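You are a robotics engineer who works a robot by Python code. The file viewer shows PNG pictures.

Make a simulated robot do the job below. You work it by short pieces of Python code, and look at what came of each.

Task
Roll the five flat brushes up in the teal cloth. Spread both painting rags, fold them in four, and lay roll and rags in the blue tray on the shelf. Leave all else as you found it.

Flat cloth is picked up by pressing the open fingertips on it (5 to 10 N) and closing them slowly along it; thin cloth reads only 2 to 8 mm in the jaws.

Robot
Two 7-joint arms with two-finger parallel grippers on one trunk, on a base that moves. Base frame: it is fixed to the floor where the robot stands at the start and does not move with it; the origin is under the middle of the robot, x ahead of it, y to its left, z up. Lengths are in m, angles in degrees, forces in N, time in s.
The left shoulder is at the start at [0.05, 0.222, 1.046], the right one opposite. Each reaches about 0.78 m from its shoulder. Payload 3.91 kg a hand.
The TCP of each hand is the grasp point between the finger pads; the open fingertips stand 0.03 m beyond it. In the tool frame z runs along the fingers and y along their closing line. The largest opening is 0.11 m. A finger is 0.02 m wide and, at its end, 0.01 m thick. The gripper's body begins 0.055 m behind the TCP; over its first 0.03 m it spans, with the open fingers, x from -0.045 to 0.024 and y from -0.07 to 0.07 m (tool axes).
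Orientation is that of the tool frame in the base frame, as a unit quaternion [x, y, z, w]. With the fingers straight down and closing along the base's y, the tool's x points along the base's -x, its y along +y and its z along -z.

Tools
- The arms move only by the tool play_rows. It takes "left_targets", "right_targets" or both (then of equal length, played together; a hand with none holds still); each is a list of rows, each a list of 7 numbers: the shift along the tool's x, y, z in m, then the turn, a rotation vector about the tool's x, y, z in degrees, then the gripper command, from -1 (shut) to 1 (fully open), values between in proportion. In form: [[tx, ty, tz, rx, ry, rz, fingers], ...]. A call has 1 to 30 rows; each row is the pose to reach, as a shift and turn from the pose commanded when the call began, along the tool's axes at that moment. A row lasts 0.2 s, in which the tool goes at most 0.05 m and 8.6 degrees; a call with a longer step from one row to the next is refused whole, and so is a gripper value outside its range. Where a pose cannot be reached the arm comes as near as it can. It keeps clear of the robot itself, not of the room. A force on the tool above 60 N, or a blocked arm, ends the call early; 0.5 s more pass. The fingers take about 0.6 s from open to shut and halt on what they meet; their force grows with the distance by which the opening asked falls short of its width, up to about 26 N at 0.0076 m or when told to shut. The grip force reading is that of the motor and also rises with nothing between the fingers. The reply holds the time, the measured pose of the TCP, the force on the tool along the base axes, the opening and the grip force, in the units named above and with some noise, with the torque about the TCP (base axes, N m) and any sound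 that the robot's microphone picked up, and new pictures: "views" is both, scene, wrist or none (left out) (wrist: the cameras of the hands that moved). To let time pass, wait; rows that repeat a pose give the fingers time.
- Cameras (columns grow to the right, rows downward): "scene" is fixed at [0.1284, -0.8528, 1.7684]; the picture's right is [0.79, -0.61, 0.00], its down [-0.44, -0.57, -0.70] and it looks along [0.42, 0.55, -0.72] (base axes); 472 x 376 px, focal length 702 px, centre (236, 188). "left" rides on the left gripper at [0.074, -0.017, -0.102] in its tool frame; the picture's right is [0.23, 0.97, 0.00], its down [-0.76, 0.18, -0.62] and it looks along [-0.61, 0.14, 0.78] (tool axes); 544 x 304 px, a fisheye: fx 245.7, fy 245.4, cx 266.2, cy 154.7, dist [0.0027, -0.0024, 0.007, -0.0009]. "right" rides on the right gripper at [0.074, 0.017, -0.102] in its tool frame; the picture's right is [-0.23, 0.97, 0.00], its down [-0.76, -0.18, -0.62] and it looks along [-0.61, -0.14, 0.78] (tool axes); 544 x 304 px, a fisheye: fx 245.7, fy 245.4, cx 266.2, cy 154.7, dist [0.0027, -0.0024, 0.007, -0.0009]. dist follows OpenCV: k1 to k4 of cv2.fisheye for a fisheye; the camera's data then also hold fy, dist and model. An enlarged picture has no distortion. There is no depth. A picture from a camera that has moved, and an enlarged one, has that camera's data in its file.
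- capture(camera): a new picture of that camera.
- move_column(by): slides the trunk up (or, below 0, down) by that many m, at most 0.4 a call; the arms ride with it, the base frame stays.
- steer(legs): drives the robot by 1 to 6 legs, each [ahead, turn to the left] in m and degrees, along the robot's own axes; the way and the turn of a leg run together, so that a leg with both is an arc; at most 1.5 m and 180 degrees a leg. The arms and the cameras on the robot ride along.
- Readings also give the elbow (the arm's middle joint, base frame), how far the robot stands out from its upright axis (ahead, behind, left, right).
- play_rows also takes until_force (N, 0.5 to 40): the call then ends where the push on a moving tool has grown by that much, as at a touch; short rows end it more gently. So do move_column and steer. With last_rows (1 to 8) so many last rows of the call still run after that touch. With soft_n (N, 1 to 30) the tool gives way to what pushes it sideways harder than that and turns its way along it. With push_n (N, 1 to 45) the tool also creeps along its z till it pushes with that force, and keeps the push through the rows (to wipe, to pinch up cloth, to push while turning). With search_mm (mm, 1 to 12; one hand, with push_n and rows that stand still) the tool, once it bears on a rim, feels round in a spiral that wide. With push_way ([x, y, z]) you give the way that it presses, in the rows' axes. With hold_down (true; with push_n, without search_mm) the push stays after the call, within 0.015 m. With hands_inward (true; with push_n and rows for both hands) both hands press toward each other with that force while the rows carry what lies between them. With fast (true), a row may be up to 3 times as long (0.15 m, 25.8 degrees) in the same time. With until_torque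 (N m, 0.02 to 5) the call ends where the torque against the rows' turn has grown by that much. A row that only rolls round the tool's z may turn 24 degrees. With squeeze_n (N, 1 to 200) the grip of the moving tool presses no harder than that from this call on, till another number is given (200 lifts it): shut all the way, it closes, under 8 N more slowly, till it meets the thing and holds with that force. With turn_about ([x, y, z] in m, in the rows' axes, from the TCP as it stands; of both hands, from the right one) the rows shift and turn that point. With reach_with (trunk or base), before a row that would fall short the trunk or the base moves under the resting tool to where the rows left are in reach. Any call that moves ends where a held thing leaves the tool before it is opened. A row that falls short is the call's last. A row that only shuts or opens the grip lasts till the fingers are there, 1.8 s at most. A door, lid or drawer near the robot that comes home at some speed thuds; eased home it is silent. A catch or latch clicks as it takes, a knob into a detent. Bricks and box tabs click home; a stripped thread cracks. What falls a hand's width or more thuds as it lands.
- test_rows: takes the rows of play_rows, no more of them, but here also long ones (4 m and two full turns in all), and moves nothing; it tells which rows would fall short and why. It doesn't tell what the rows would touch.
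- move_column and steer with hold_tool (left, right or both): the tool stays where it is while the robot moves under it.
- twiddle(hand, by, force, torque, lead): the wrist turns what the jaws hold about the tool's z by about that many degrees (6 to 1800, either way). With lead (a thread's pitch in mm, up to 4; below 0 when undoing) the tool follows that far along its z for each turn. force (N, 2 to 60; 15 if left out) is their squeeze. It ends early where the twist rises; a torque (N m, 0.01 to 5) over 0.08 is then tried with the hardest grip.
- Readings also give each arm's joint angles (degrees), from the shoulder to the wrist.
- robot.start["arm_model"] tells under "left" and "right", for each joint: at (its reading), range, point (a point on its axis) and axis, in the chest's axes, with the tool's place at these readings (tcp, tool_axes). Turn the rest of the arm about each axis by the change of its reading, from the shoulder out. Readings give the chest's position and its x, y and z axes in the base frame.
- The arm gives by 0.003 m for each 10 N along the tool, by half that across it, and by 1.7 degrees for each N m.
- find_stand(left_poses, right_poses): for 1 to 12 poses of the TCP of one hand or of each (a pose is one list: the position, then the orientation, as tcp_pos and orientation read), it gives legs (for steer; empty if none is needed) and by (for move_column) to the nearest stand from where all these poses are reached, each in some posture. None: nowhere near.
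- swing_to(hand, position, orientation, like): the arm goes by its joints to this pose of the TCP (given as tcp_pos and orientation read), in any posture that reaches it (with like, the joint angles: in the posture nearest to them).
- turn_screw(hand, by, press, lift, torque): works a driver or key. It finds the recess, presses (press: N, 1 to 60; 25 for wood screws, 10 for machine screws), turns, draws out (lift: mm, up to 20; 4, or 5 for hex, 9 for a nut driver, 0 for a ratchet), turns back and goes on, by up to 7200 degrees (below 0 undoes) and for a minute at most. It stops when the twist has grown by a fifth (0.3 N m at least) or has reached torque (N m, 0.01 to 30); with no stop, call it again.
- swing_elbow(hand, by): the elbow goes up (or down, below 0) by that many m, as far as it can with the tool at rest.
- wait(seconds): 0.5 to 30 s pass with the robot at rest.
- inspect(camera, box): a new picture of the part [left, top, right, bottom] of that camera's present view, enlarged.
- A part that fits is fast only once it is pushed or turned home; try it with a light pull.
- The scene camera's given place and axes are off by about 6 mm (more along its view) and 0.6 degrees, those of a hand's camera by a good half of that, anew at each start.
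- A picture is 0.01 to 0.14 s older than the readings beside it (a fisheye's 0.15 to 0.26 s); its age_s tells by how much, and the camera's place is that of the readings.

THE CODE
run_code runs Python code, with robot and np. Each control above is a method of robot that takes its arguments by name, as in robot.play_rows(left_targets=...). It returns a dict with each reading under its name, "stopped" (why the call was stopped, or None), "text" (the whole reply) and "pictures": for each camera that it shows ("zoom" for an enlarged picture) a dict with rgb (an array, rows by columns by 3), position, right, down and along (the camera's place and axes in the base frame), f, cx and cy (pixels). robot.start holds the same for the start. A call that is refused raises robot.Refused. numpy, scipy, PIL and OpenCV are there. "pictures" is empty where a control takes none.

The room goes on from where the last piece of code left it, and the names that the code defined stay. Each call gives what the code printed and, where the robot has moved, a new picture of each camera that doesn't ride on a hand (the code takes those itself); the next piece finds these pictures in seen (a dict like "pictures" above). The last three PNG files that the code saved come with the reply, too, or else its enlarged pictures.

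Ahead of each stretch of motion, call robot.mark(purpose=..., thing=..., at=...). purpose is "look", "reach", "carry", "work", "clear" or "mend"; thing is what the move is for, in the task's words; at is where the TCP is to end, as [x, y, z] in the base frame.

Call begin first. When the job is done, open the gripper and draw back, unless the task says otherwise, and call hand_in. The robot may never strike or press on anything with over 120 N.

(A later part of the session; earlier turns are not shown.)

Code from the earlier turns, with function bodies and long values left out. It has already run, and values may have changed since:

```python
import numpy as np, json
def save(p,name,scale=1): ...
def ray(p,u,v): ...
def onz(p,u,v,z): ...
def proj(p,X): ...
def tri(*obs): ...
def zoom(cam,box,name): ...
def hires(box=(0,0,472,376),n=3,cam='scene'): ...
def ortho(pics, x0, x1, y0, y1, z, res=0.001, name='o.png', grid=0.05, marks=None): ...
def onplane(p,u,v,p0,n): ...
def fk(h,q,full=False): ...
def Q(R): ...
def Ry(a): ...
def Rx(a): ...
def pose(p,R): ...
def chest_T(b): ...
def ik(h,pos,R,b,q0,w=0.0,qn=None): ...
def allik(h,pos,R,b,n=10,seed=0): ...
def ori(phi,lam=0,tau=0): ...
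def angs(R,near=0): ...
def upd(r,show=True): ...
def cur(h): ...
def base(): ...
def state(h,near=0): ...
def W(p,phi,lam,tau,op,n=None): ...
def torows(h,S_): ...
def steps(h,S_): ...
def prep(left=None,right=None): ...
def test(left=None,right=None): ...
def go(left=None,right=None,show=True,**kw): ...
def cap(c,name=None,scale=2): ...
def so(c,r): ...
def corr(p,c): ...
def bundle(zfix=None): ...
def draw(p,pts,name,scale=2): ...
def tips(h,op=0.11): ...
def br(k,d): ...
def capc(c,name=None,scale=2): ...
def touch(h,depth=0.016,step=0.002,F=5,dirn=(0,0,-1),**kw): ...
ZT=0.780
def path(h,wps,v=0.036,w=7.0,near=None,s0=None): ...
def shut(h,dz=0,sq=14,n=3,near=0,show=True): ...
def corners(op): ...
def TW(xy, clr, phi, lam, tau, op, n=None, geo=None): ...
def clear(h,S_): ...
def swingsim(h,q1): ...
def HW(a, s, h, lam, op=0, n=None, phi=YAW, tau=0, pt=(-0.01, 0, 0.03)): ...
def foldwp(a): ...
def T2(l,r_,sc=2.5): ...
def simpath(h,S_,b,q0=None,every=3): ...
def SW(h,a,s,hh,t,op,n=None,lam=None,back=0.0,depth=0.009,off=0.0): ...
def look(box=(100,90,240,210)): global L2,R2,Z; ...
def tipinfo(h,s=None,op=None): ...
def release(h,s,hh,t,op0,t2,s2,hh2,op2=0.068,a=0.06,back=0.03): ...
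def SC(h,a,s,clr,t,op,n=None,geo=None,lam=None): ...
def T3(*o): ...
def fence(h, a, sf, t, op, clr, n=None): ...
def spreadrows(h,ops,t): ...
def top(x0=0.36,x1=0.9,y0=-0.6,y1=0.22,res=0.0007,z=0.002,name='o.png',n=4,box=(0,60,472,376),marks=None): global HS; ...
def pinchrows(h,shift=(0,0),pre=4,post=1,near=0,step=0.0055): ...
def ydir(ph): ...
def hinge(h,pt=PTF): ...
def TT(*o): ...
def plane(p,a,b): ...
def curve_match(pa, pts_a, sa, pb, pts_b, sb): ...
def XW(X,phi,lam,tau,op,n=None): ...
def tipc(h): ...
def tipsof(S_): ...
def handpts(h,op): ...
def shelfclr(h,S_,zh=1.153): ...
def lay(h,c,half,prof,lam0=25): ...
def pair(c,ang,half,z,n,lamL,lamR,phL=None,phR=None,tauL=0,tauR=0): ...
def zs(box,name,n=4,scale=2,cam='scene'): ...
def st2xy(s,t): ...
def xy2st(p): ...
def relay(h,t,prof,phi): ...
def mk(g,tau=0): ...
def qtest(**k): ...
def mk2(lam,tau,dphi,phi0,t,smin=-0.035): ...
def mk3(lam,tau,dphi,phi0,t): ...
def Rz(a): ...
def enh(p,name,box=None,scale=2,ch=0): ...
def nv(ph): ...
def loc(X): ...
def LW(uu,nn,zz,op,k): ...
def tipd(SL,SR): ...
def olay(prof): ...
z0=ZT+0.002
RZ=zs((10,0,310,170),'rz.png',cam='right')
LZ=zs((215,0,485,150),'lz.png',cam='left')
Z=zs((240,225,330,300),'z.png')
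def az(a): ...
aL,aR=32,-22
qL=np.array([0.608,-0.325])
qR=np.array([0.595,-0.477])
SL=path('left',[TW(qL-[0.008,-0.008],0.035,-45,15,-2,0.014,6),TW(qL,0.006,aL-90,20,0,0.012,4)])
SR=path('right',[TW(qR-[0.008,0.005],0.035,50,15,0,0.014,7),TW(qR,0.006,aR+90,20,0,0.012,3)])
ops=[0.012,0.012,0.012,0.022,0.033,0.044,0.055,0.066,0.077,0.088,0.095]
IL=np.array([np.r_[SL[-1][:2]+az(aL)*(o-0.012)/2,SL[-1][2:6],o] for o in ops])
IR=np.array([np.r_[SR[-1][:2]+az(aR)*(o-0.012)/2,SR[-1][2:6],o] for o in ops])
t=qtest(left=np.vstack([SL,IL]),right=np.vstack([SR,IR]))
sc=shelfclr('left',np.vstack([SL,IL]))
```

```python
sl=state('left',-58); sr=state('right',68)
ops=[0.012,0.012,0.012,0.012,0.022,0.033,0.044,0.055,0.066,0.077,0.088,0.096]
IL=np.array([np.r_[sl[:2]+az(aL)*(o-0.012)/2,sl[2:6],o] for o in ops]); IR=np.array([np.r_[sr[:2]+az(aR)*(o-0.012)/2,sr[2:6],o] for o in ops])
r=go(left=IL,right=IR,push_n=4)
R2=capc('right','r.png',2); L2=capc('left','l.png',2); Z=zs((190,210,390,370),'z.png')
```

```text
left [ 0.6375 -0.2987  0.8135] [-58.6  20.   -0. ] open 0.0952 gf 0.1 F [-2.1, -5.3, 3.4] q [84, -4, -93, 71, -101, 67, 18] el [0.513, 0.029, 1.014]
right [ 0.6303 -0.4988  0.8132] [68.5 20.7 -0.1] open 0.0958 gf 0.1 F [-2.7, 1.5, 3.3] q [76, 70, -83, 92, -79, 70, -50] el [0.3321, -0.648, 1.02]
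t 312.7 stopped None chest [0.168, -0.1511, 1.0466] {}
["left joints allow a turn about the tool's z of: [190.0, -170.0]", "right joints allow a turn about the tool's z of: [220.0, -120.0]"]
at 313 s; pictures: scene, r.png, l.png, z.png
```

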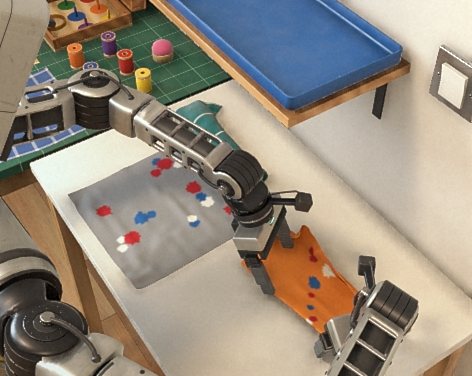

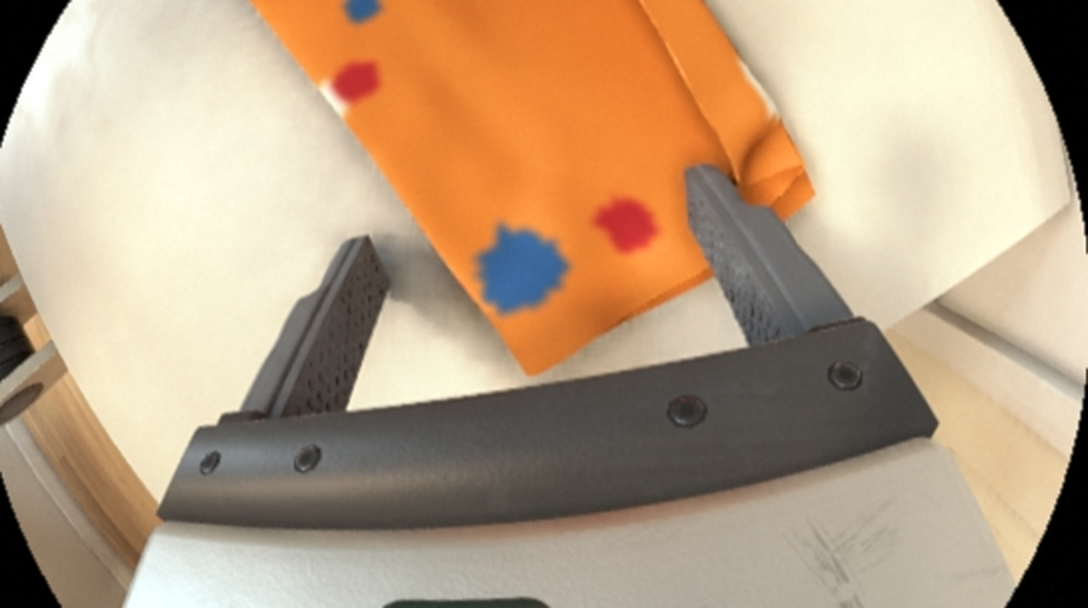

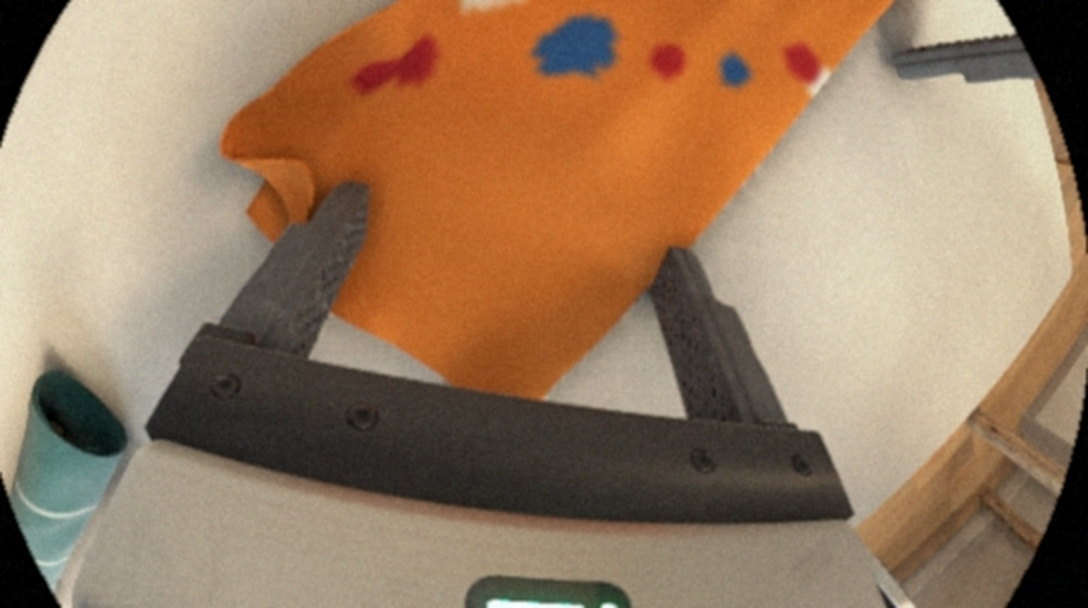

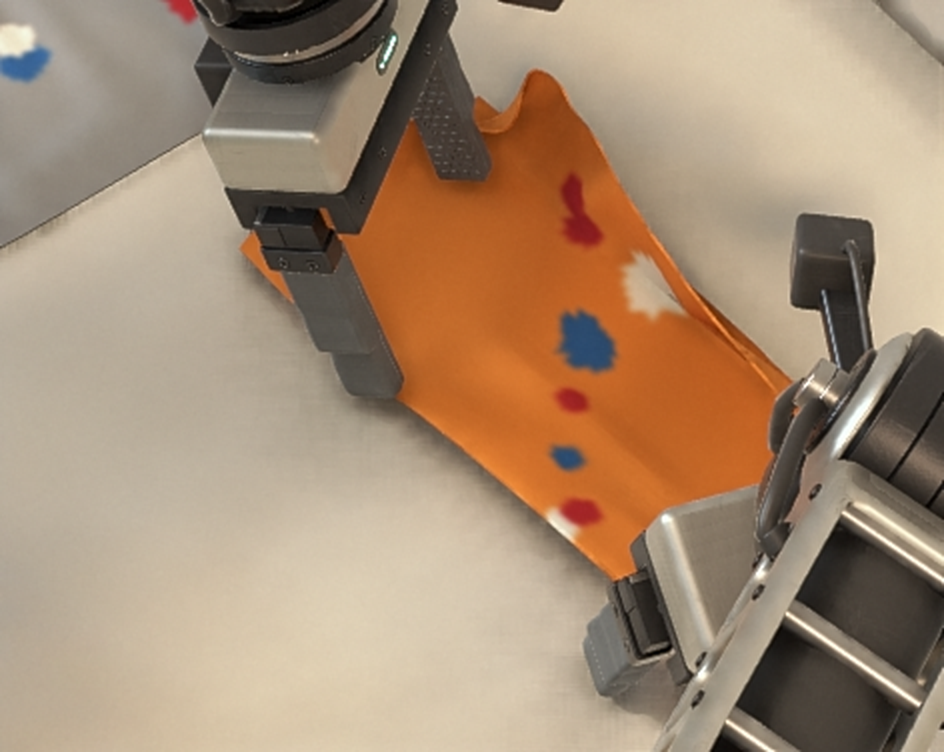

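```python
RZ=zs((290,0,430,140),'rz.png',cam='right'); LZ=zs((90,0,230,140),'lz.png',cam='left'); Z=zs((270,215,370,305),'z.png')
```

```text
at 313 s; pictures: rz.png, lz.png, z.png
```

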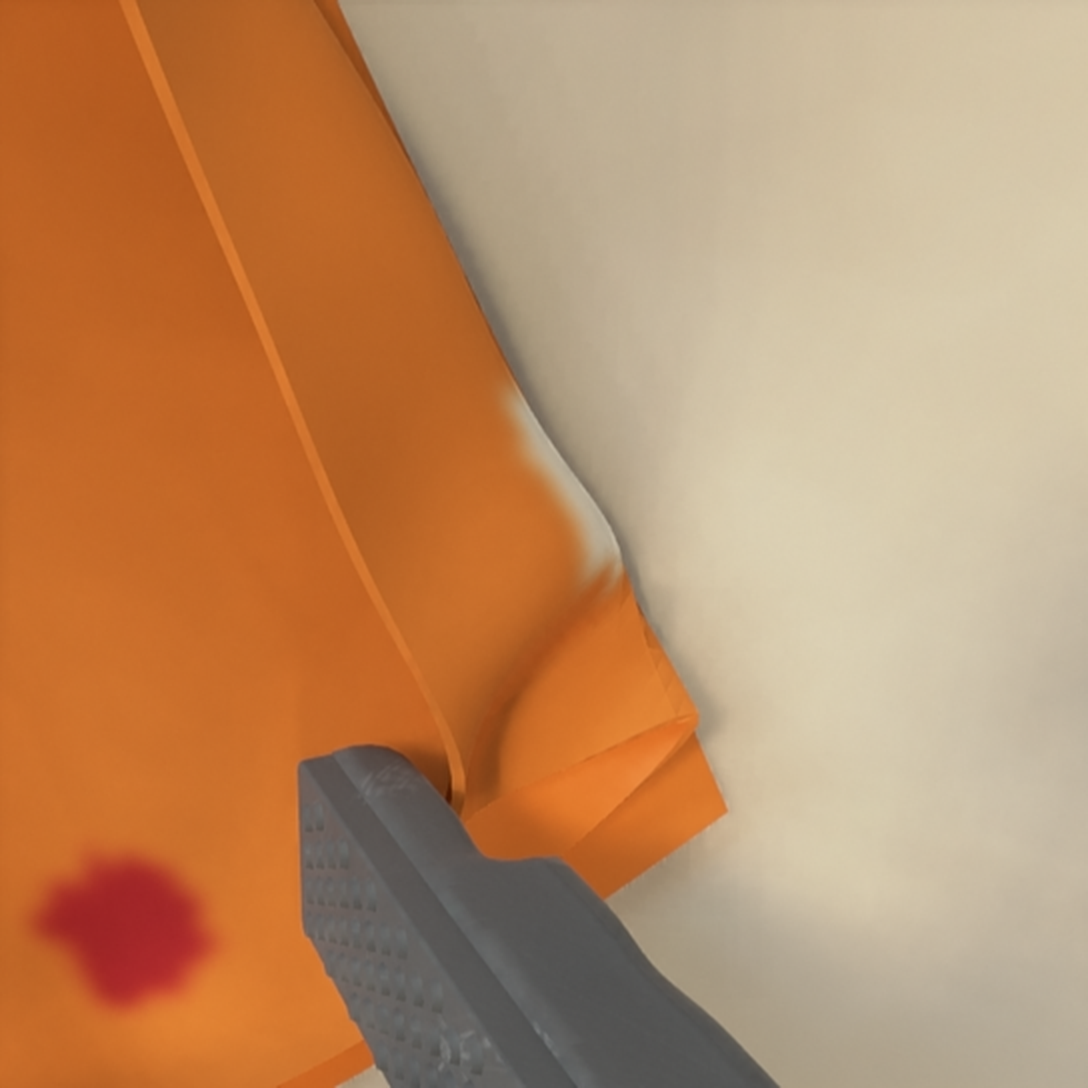

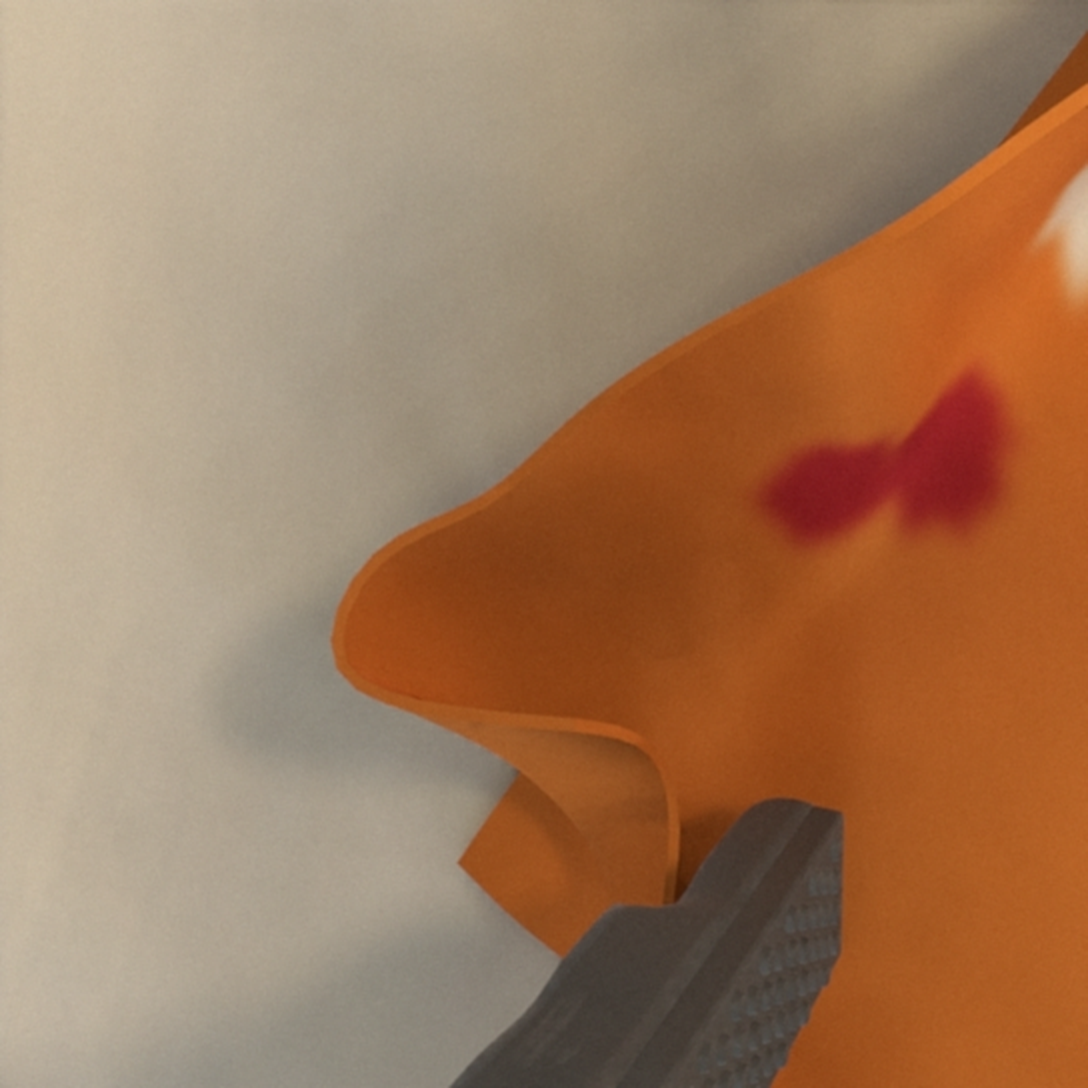

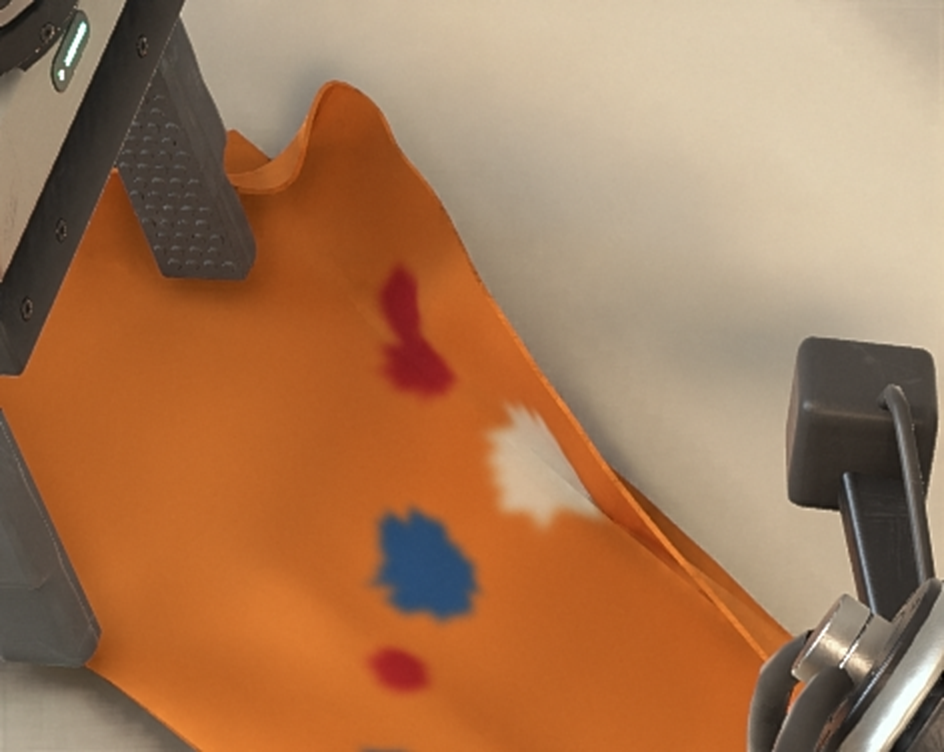

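```python
print('bottom FR',onz(RZ,727/2,811/2,z0),'fold R',onz(R2,530/2,375/2,ZT+0.006),onz(R2,350/2,125/2,ZT+0.006))
print('bottom FL',onz(LZ,458/2,861/2,z0),onz(Z,233/2,129/2,z0),'fold L',onz(L2,545/2,398/2,ZT+0.005),onz(L2,800/2,115/2,ZT+0.005))
print('loop',TT((Z,335,82,2),(LZ,338,640,2)),'corner?',TT((Z,285,188,2),(LZ,650,752,2)))
curve_match(LZ,[(480,500),(620,385),(760,300),(920,215),(1080,95)],2,Z,[(335,82),(375,108),(400,150),(440,205),(480,285),(550,385),(615,480),(690,570)],2)
curve_match(Z,[(615,480),(650,525),(690,570),(765,658)],2,R2,[(600,-80),(640,0),(670,55),(700,110),(735,175)],2)
for zz in (0.015,0.025): print(zz,[np.round(onz(RZ,u_/2,v_/2,ZT+zz),4) for u_,v_ in [(130,10),(300,420),(400,640),(460,790),(690,720)]])
for h in ('left','right'):
    s=state(h,0); R=ori(*s[3:6]); print(h,[np.round(tipc(h)+R[:,1]*k*0.053,4) for k in (1,-1)])
```

```text
bottom FR [ 0.7176 -0.5271  0.782 ] fold R [ 0.6081 -0.528   0.786 ] [ 0.607  -0.4301  0.786 ]
bottom FL [ 0.7177 -0.2537  0.782 ] [ 0.7181 -0.2537  0.782 ] fold L [ 0.5963 -0.2731  0.785 ] [ 0.6027 -0.4093  0.785 ]
loop (array([ 0.7236, -0.2785,  0.8165]), [0.0005, 0.0005]) corner? (array([ 0.7036, -0.2852,  0.8026]), [0.0002, 0.0002])
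(480, 500) (array([ 0.7143, -0.3001,  0.8329]), [0.0, 0.0]) [378. 113.]
(620, 385) (array([ 0.7157, -0.3123,  0.8228]), [0.0, 0.0]) [419. 176.]
(760, 300) (array([ 0.7063, -0.3244,  0.8363]), [0.0, 0.0]) [431. 192.]
(920, 215) (array([ 0.6967, -0.334 ,  0.8514]), [0.0, 0.0]) [433. 196.]
(1080, 95) (array([ 0.7013, -0.3511,  0.8275]), [0.0, 0.0]) [498. 311.]
(615, 480) (array([ 0.6334, -0.4626,  0.9544]), [0.018, 0.018]) [732. 170.]
(650, 525) (array([ 0.6866, -0.4254,  0.8327]), [0.0133, 0.0133]) [600. -80.]
(690, 570) (array([ 0.6933, -0.425 ,  0.8172]), [0.0076, 0.0076]) [600. -80.]
(765, 658) (array([ 0.6967, -0.4359,  0.8048]), [0.0, 0.0]) [612. -55.]
0.015 [array([ 0.6978, -0.4352,  0.795 ]), array([ 0.6949, -0.4702,  0.795 ]), array([ 0.6938, -0.4917,  0.795 ]), array([ 0.6924, -0.5071,  0.795 ]), array([ 0.7127, -0.513 ,  0.795 ])]
0.025 [array([ 0.6948, -0.4383,  0.805 ]), array([ 0.6921, -0.4706,  0.805 ]), array([ 0.6911, -0.4906,  0.805 ]), array([ 0.6898, -0.5048,  0.805 ]), array([ 0.7086, -0.5102,  0.805 ])]
left [array([ 0.5976, -0.3351,  0.7853]), array([ 0.6881, -0.2798,  0.7853])]
right [array([ 0.6836, -0.5084,  0.7853]), array([ 0.5849, -0.4696,  0.785 ])]
at 313 s; pictures: none, as the robot has not moved
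```

```python
cl=tipc('left')[:2]; cr=tipc('right')[:2]
SL=path('left',[TW(cl,0.014,-58,20,0,0.090,1),TW(cl+[0.012,0.006],0.034,-62,22,2,0.08,2),TW((0.688,-0.278),0.042,-70,24,6,0.05,3)],near=-58)
SR=path('right',[TW(cr,0.014,68,20,0,0.090,1),TW(cr+[0.012,0.0],0.034,74,20,0,0.08,2),TW((0.690,-0.499),0.04,88,15,0,0.05,3)],near=68)
t=qtest(left=SL,right=SR); print(t); sc=shelfclr('left',SL)
if 'every row' in t and sc>0.012:
    robot.mark(purpose='mend',thing='orange painting rag, top corners taken again',at=[float(v) for v in SR[-1][:3]])
    r=go(left=SL,right=SR)
    RZ=zs((200,0,340,140),'rz.png',cam='right'); LZ=zs((180,0,320,140),'lz.png',cam='left'); Z=zs((270,215,370,305),'z.png')
```

```text
every row is in reach
left hand-shelf 0.033
left [ 0.682  -0.2652  0.8535] [-69.5  23.8   6.1] open 0.0502 gf 0.1 F [0.8, -1.1, -1.9] q [87, 2, -90, 72, -99, 66, 0] el [0.517, 0.062, 1.031]
right [ 0.6903 -0.5089  0.8489] [87.3 14.9  0.6] open 0.0497 gf 0.2 F [-0.9, -1.3, -1.2] q [83, 54, -81, 68, -81, 88, -74] el [0.405, -0.605, 1.027]
t 315.0 stopped None chest [0.1687, -0.1514, 1.0465] {}
["left joints allow a turn about the tool's z of: [170.0, -200.0]", "right joints allow a turn about the tool's z of: [250.0, -90.0]"]
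at 315 s; pictures: scene, rz.png, lz.png, z.png
```

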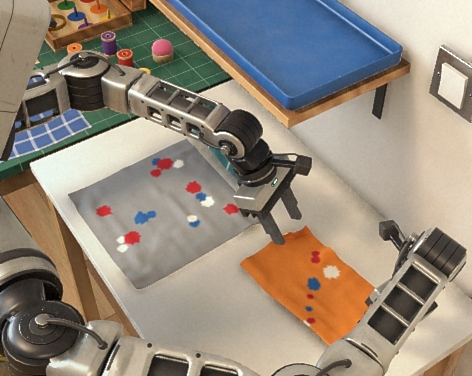

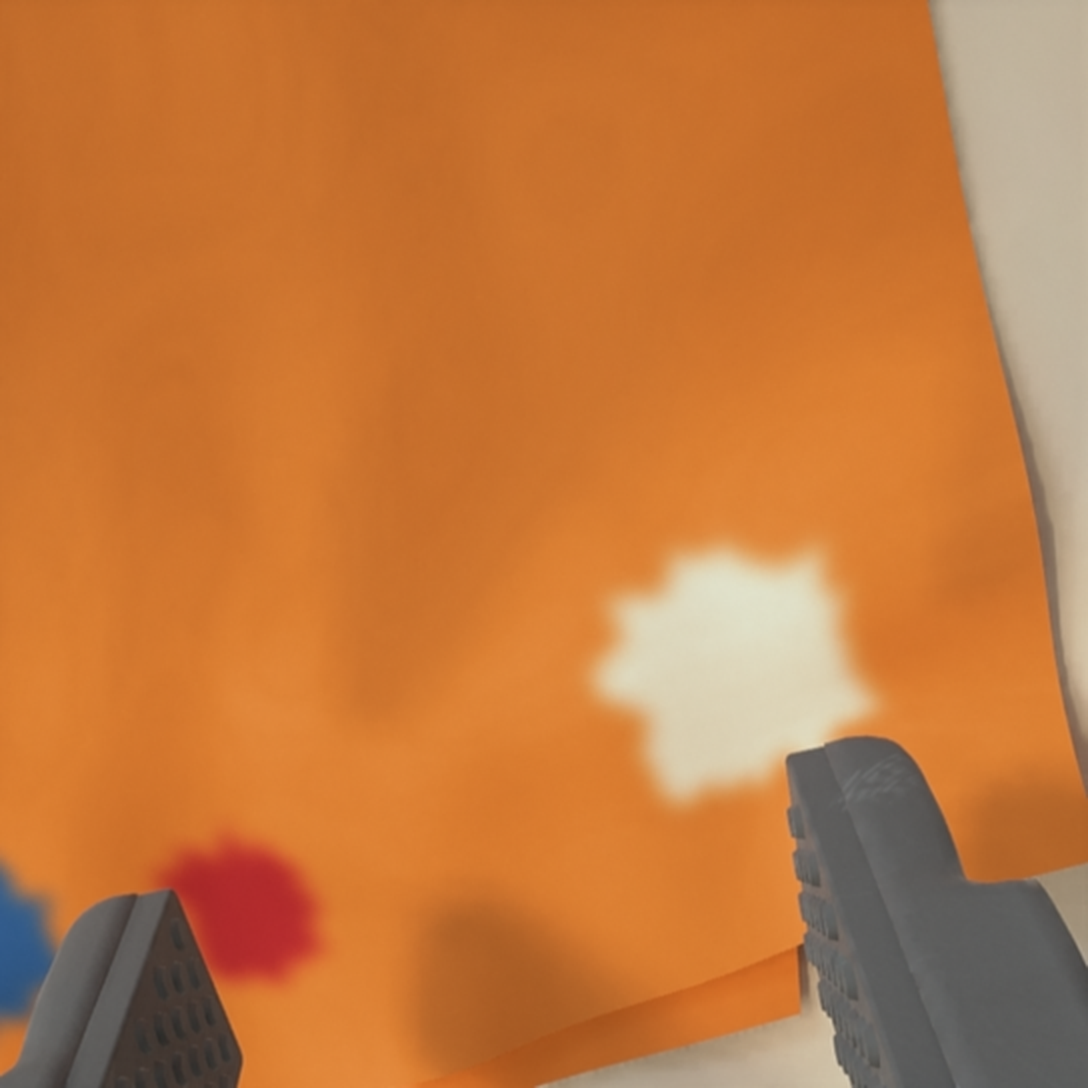

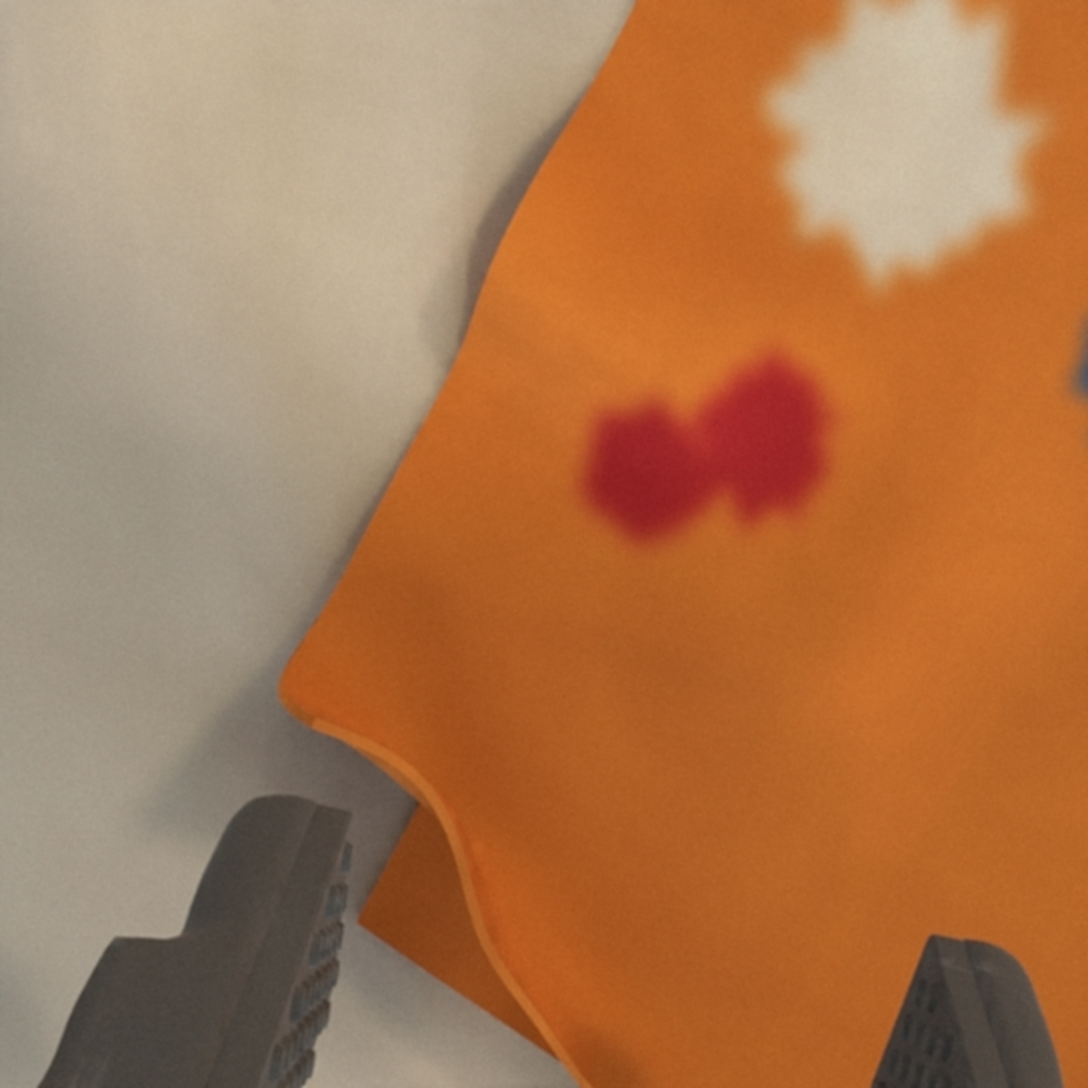

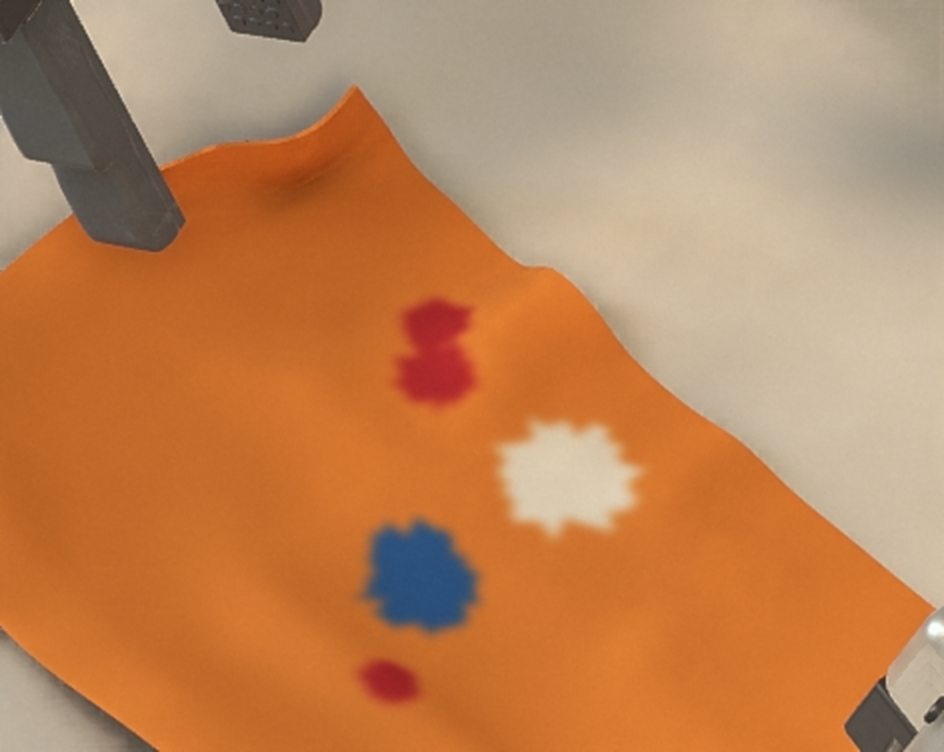

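```python
R2=capc('right','r.png',2); L2=capc('left','l.png',2)
print('bottom FR',onz(RZ,800/2,1014/2,z0),'hem R',onz(RZ,932/2,5/2,z0),onz(RZ,1030/2,480/2,z0),onz(RZ,1086/2,790/2,z0),'side',onz(RZ,1060/2,872/2,z0),onz(RZ,620/2,1005/2,ZT+0.004))
print('bottom FL',onz(LZ,358/2,920/2,z0),'hem L',[onz(LZ,u_/2,v_/2,z0) for u_,v_ in [(635,5),(450,370),(370,520)]],[onz(Z,u_/2,v_/2,z0) for u_,v_ in [(430,180),(520,262),(690,410),(930,605)]])
print('corner',TT((Z,355,87,2),(LZ,315,725,2)),TT((Z,355,87,2),(LZ,280,690,2)))
top(0.52,0.82,-0.58,-0.20,res=0.0004,name='o.png',box=(220,200,400,376))
```

```text
bottom FR [ 0.7162 -0.5294  0.782 ] hem R [ 0.7466 -0.4365  0.782 ] [ 0.7497 -0.4789  0.782 ] [ 0.7513 -0.5116  0.782 ] side [ 0.7475 -0.52    0.782 ] [ 0.696  -0.5226  0.784 ]
bottom FL [ 0.7186 -0.257   0.782 ] hem L [array([ 0.7422, -0.3609,  0.782 ]), array([ 0.7409, -0.3181,  0.782 ]), array([ 0.7407, -0.2989,  0.782 ])] [array([ 0.7421, -0.2912,  0.782 ]), array([ 0.7418, -0.3201,  0.782 ]), array([ 0.7425, -0.3713,  0.782 ]), array([ 0.7458, -0.4376,  0.782 ])]
corner (array([ 0.7293, -0.2776,  0.8098]), [0.0006, 0.0006]) (array([ 0.7329, -0.2772,  0.8071]), [0.0017, 0.0017])
at 315 s; pictures: r.png, l.png, o.png
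```

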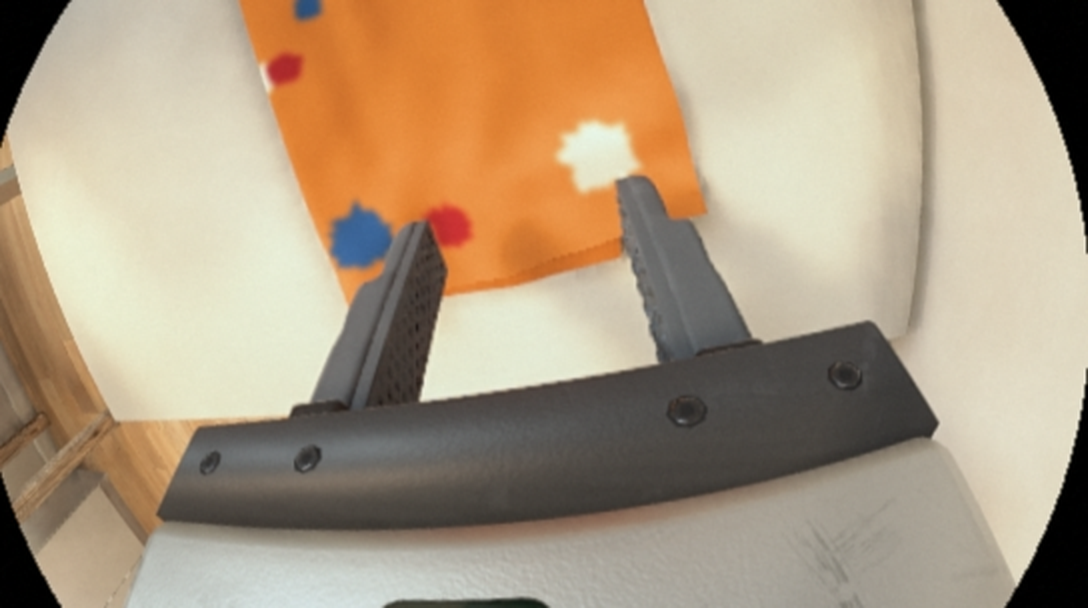

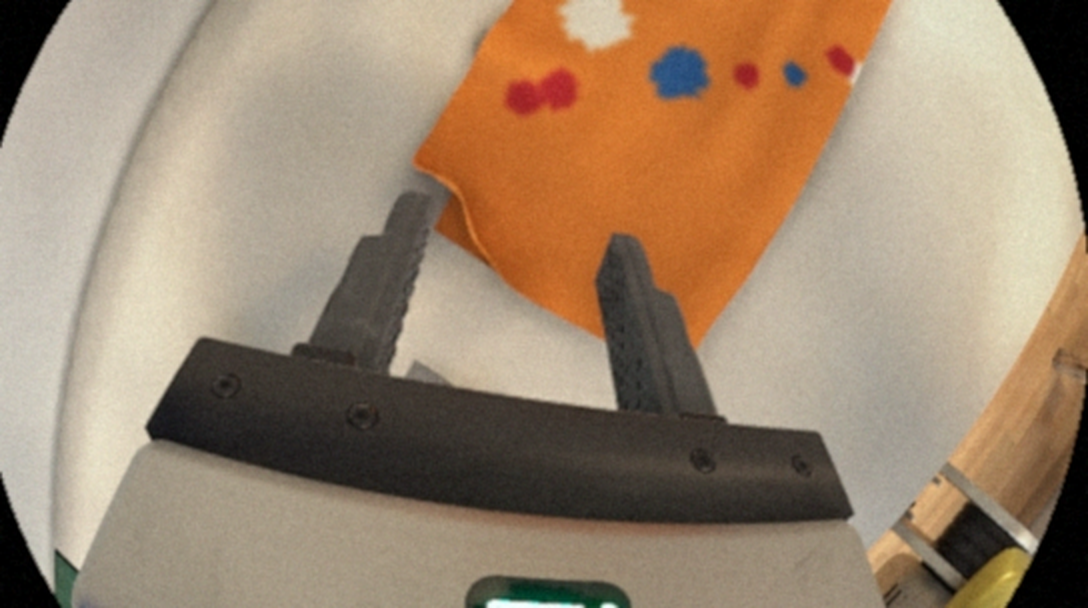

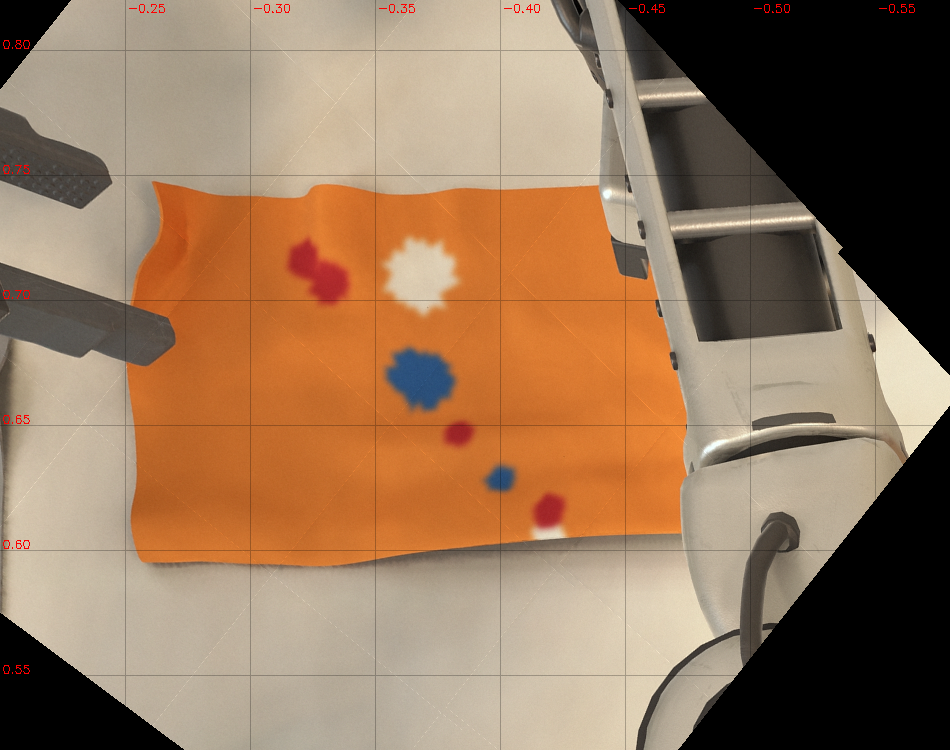

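```python
gl=np.array([0.727,-0.277]); gr=np.array([0.739,-0.495])
SL=path('left',[TW((0.715,-0.277),0.042,-25,24,0,0.04,7),TW(gl-[0.008,0],0.028,-2,22,0,0.04,4),TW(gl,0.005,0,22,0,0.04,3)],near=-70)
SR=path('right',[TW((0.725,-0.497),0.035,35,6,0,0.036,8),TW(gr,0.018,3.6,0,0,0.036,4),TW(gr,0.0045,3.6,0,0,0.036,2)],near=87)
t=qtest(left=SL,right=SR); print(t); sc=shelfclr('left',SL)
if 'every row' in t and sc>0.012:
    r=go(left=SL,right=SR)
    RZ=zs((190,30,350,160),'rz.png',cam='right',scale=1); LZ=zs((190,30,350,160),'lz.png',cam='left',scale=1)
```

```text
every row is in reach
left hand-shelf 0.035
left [ 0.7154 -0.2769  0.8165] [-0.2 21.6  0.2] open 0.0412 gf 0.1 F [-0.8, -0.1, -1.4] q [86, -16, -95, 47, -110, 75, 67] el [0.499, -0.03, 1.023]
right [ 0.739  -0.4947  0.8141] [ 3.7 -0.  -0.2] open 0.0356 gf 0.1 F [-2.3, -0.8, -0.7] q [84, 40, -88, 56, -93, 86, 12] el [0.457, -0.551, 1.024]
t 318.3 stopped None chest [0.1686, -0.1514, 1.0465] {}
["left joints allow a turn about the tool's z of: [240.0, -110.0]", "right joints allow a turn about the tool's z of: [160.0, -180.0]"]
at 318 s; pictures: scene, rz.png, lz.png
```

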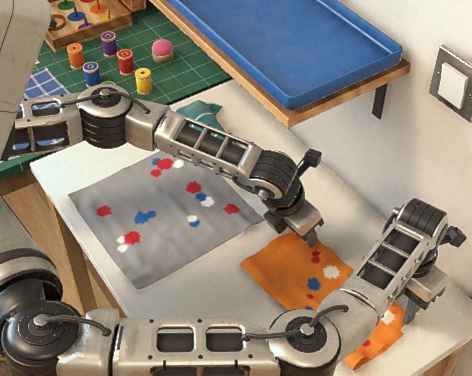

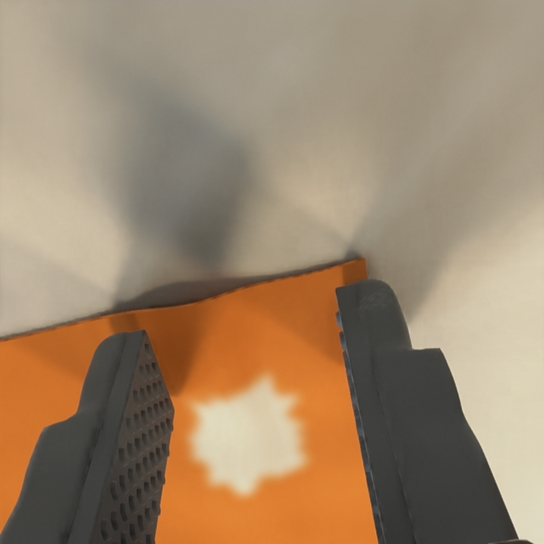

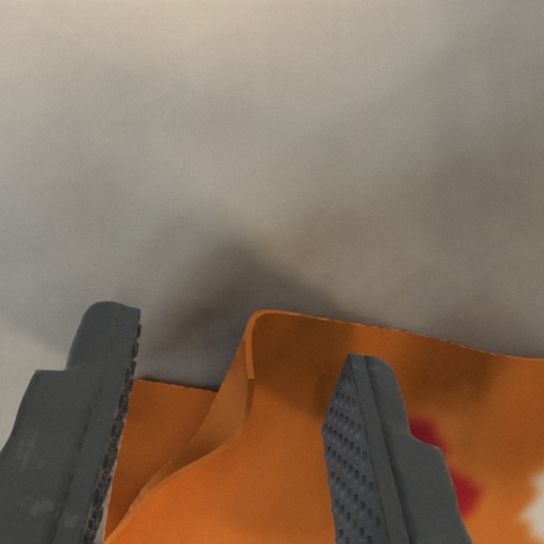

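```python
PR=pinchrows('right',shift=az(93.6)*0.018,step=0.0035)
r=go(right=PR,push_n=8,squeeze_n=14)
sl=state('left'); SLc=np.array([np.r_[sl[:6],o] for o in (0.018,0,0,0)])
r=go(left=SLc,squeeze_n=14)
RZ=zs((190,30,350,160),'rz.png',cam='right',scale=1); LZ=zs((190,30,350,160),'lz.png',cam='left',scale=1)
```

```text
left [ 0.7153 -0.277   0.8169] [-0.2 21.6  0.2] open 0.0412 gf 0.1 F [-0.5, 0.1, -1.5] q [86, -16, -95, 47, -110, 75, 67] el [0.499, -0.03, 1.023]
right [ 0.7384 -0.477   0.8115] [ 3.8  0.5 -0.1] open 0.0025 gf 20.5 F [-0.8, -1.6, 7.7] q [84, 39, -88, 58, -93, 86, 14] el [0.459, -0.548, 1.022]
t 321.2 stopped None chest [0.1681, -0.1512, 1.0465] {}
["right joints allow a turn about the tool's z of: [150.0, -180.0]"]
left [ 0.7157 -0.2776  0.8163] [-0.2 21.8  0.2] open 0.002 gf 12.8 F [-0.7, -0.2, -1.7] q [85, -16, -95, 47, -110, 75, 67] el [0.499, -0.031, 1.022]
right [ 0.7385 -0.4767  0.8115] [ 3.6  0.3 -0.2] open 0.0027 gf 13.6 F [-1.2, -3.6, 7.4] q [84, 39, -88, 58, -93, 86, 15] el [0.459, -0.548, 1.022]
t 324.6 stopped None chest [0.1681, -0.1512, 1.0465] {}
["left joints allow a turn about the tool's z of: [240.0, -110.0]"]
at 325 s; pictures: scene, rz.png, lz.png
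```

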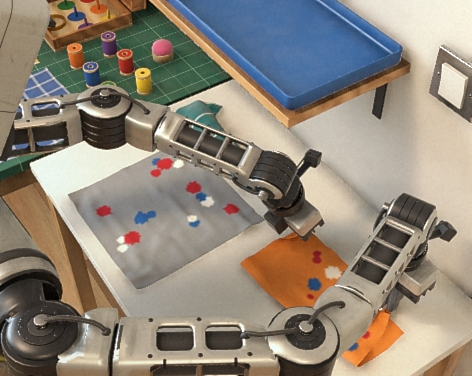

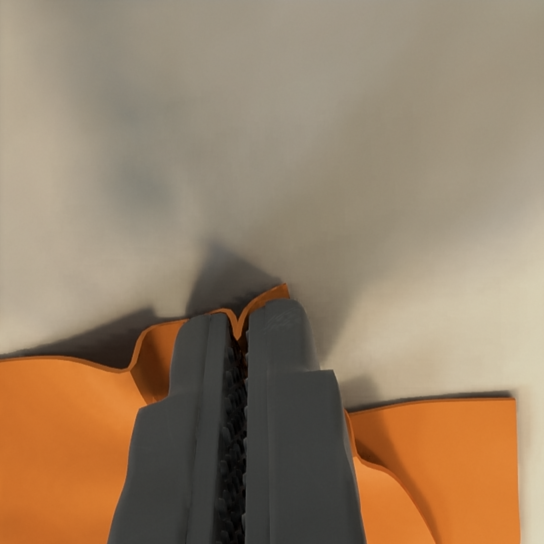

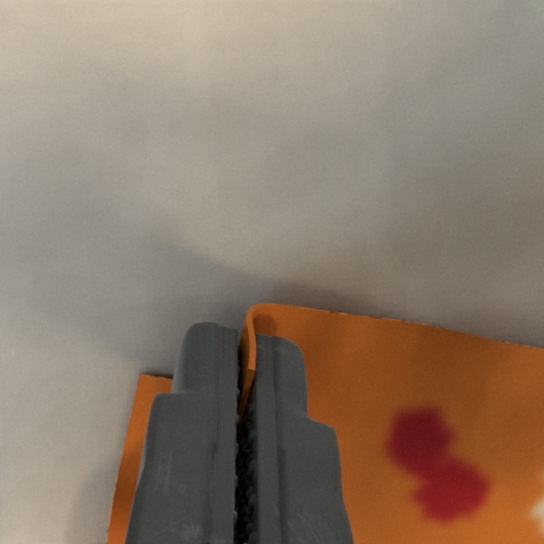

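```python
prof=[(0.712,0.722,0.03,0.2,2),(0.665,0.672,0.078,0.6,3),(0.605,0.605,0.095,1,3),(0.598,0.595,0.075,1,2),(0.64,0.638,0.058,1,3),(0.685,0.684,0.026,1,3),(0.7045,0.7035,0.008,1,3)]
wl=[TW((xl,-0.277-0.007*g),hh,0,22,0,0,k) for xl,xr,hh,g,k in prof]
wr=[TW((xr,-0.477-0.014*g),hh,3.6-3.6*g,0,0,0,k) for xl,xr,hh,g,k in prof]
SL=path('left',wl); SR=path('right',wr)
t=qtest(left=SL,right=SR); print(t); sc=shelfclr('left',SL)
if 'every row' in t and sc>0.012:
    robot.mark(purpose='mend',thing='orange painting rag, top layer re-laid edge on edge',at=[float(v) for v in SR[-1][:3]])
    r=go(left=SL,right=SR)
    R2=capc('right','r.png',2); L2=capc('left','l.png',2); Z=zs((210,200,400,376),'z.png')
```

```text
every row is in reach
left hand-shelf 0.028
left [ 0.6942 -0.2833  0.8202] [ 0.4 21.9  0. ] open 0.002 gf 13.0 F [-0.6, 0.2, -1.5] q [86, -14, -96, 54, -111, 77, 73] el [0.502, -0.024, 1.027]
right [ 0.7025 -0.4906  0.8133] [ 0.3 -0.3  0. ] open 0.0027 gf 13.4 F [-2.6, -0.3, -0.8] q [84, 48, -88, 70, -93, 86, 22] el [0.431, -0.582, 1.025]
t 329.5 stopped None chest [0.1687, -0.1514, 1.0463] {}
["left joints allow a turn about the tool's z of: [240.0, -100.0]", "right joints allow a turn about the tool's z of: [150.0, -190.0]"]
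at 330 s; pictures: scene, r.png, l.png, z.png
```

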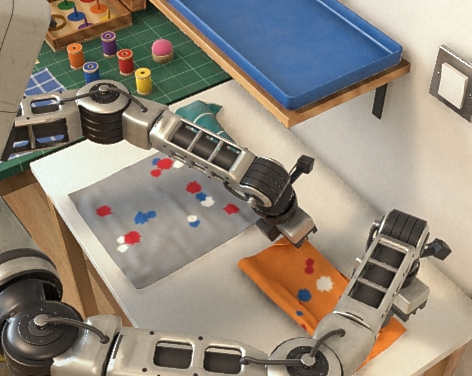

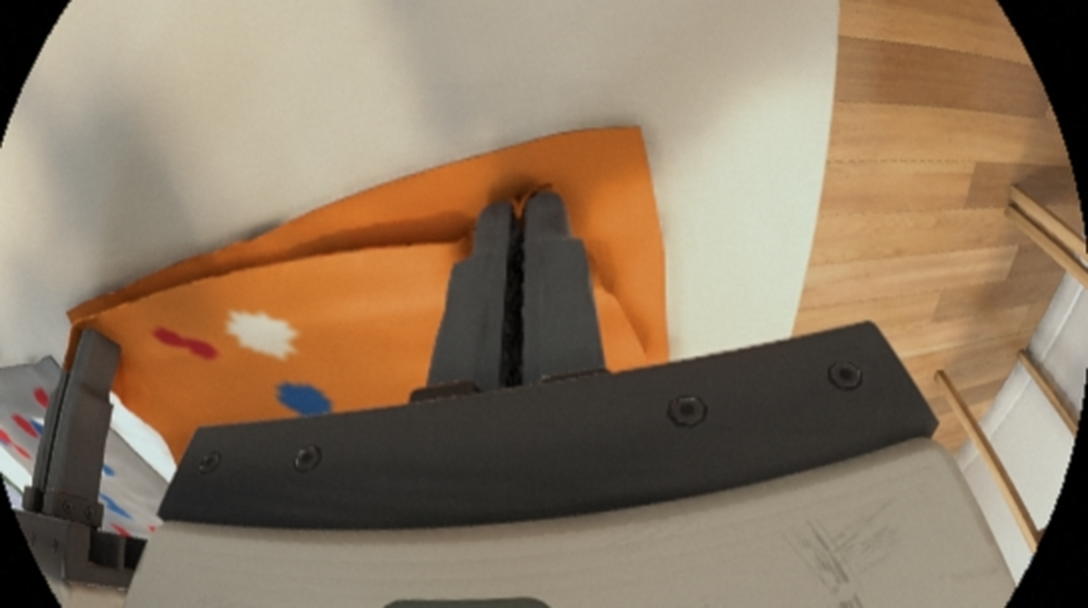

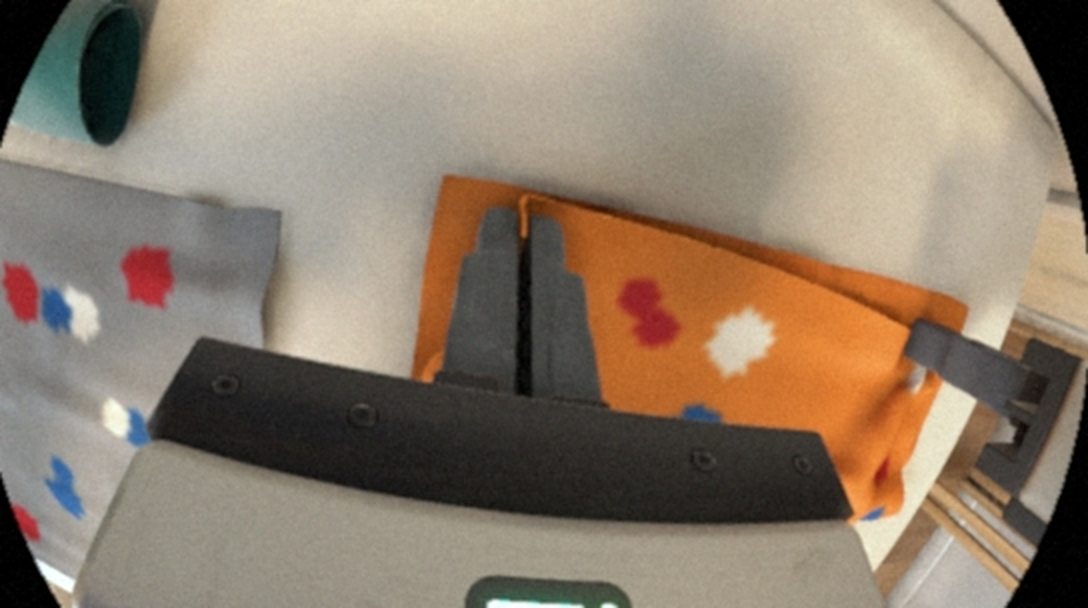

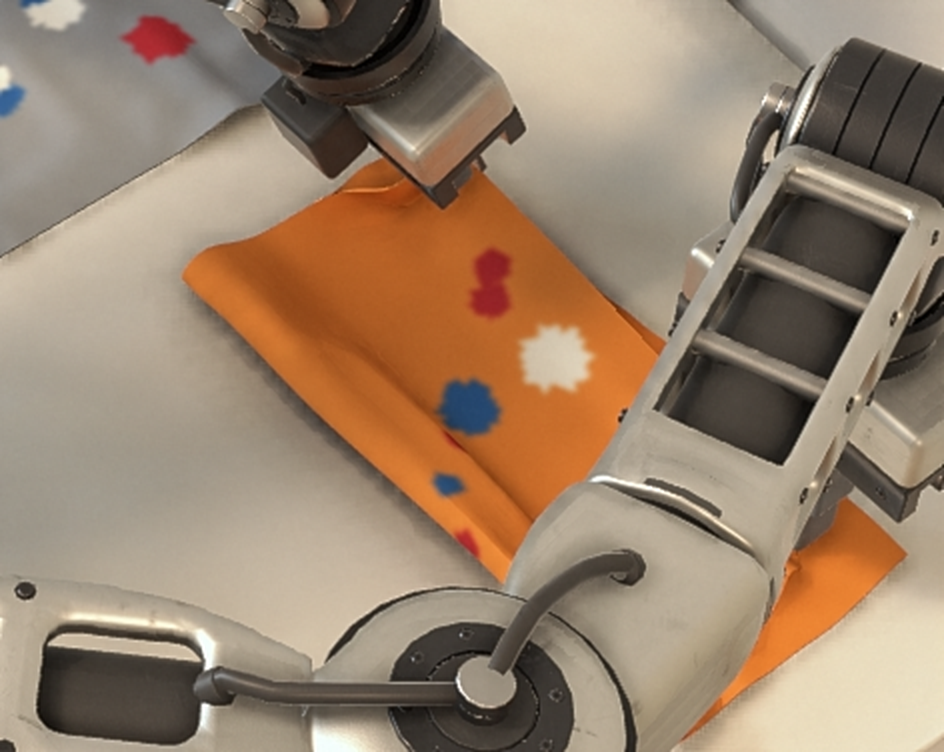

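```python
print('bottom',onz(R2,640/2,126/2,z0),onz(R2,450/2,163/2,z0),onz(L2,444/2,176/2,z0),onz(L2,700/2,228/2,z0))
print('hem',onz(R2,440/2,243/2,ZT+0.008),onz(R2,300/2,255/2,ZT+0.008),onz(R2,550/2,185/2,ZT+0.004),onz(L2,545/2,198/2,ZT+0.008),onz(L2,750/2,256/2,ZT+0.008))
print('fold',[onz(Z,u_/2,v_/2,ZT+0.01) for u_,v_ in [(184,275),(350,440),(505,580)]])
```

```text
bottom [ 0.7269 -0.5264  0.782 ] [ 0.7274 -0.4729  0.782 ] [ 0.719  -0.2566  0.782 ] [ 0.7213 -0.3474  0.782 ]
hem [ 0.7061 -0.4639  0.788 ] [ 0.7137 -0.4178  0.788 ] [ 0.715  -0.4988  0.784 ] [ 0.7188 -0.2899  0.788 ] [ 0.7167 -0.3674  0.788 ]
fold [array([ 0.5891, -0.2586,  0.79  ]), array([ 0.59  , -0.3618,  0.79  ]), array([ 0.5949, -0.4455,  0.79  ])]
at 330 s; pictures: none, as the robot has not moved
```

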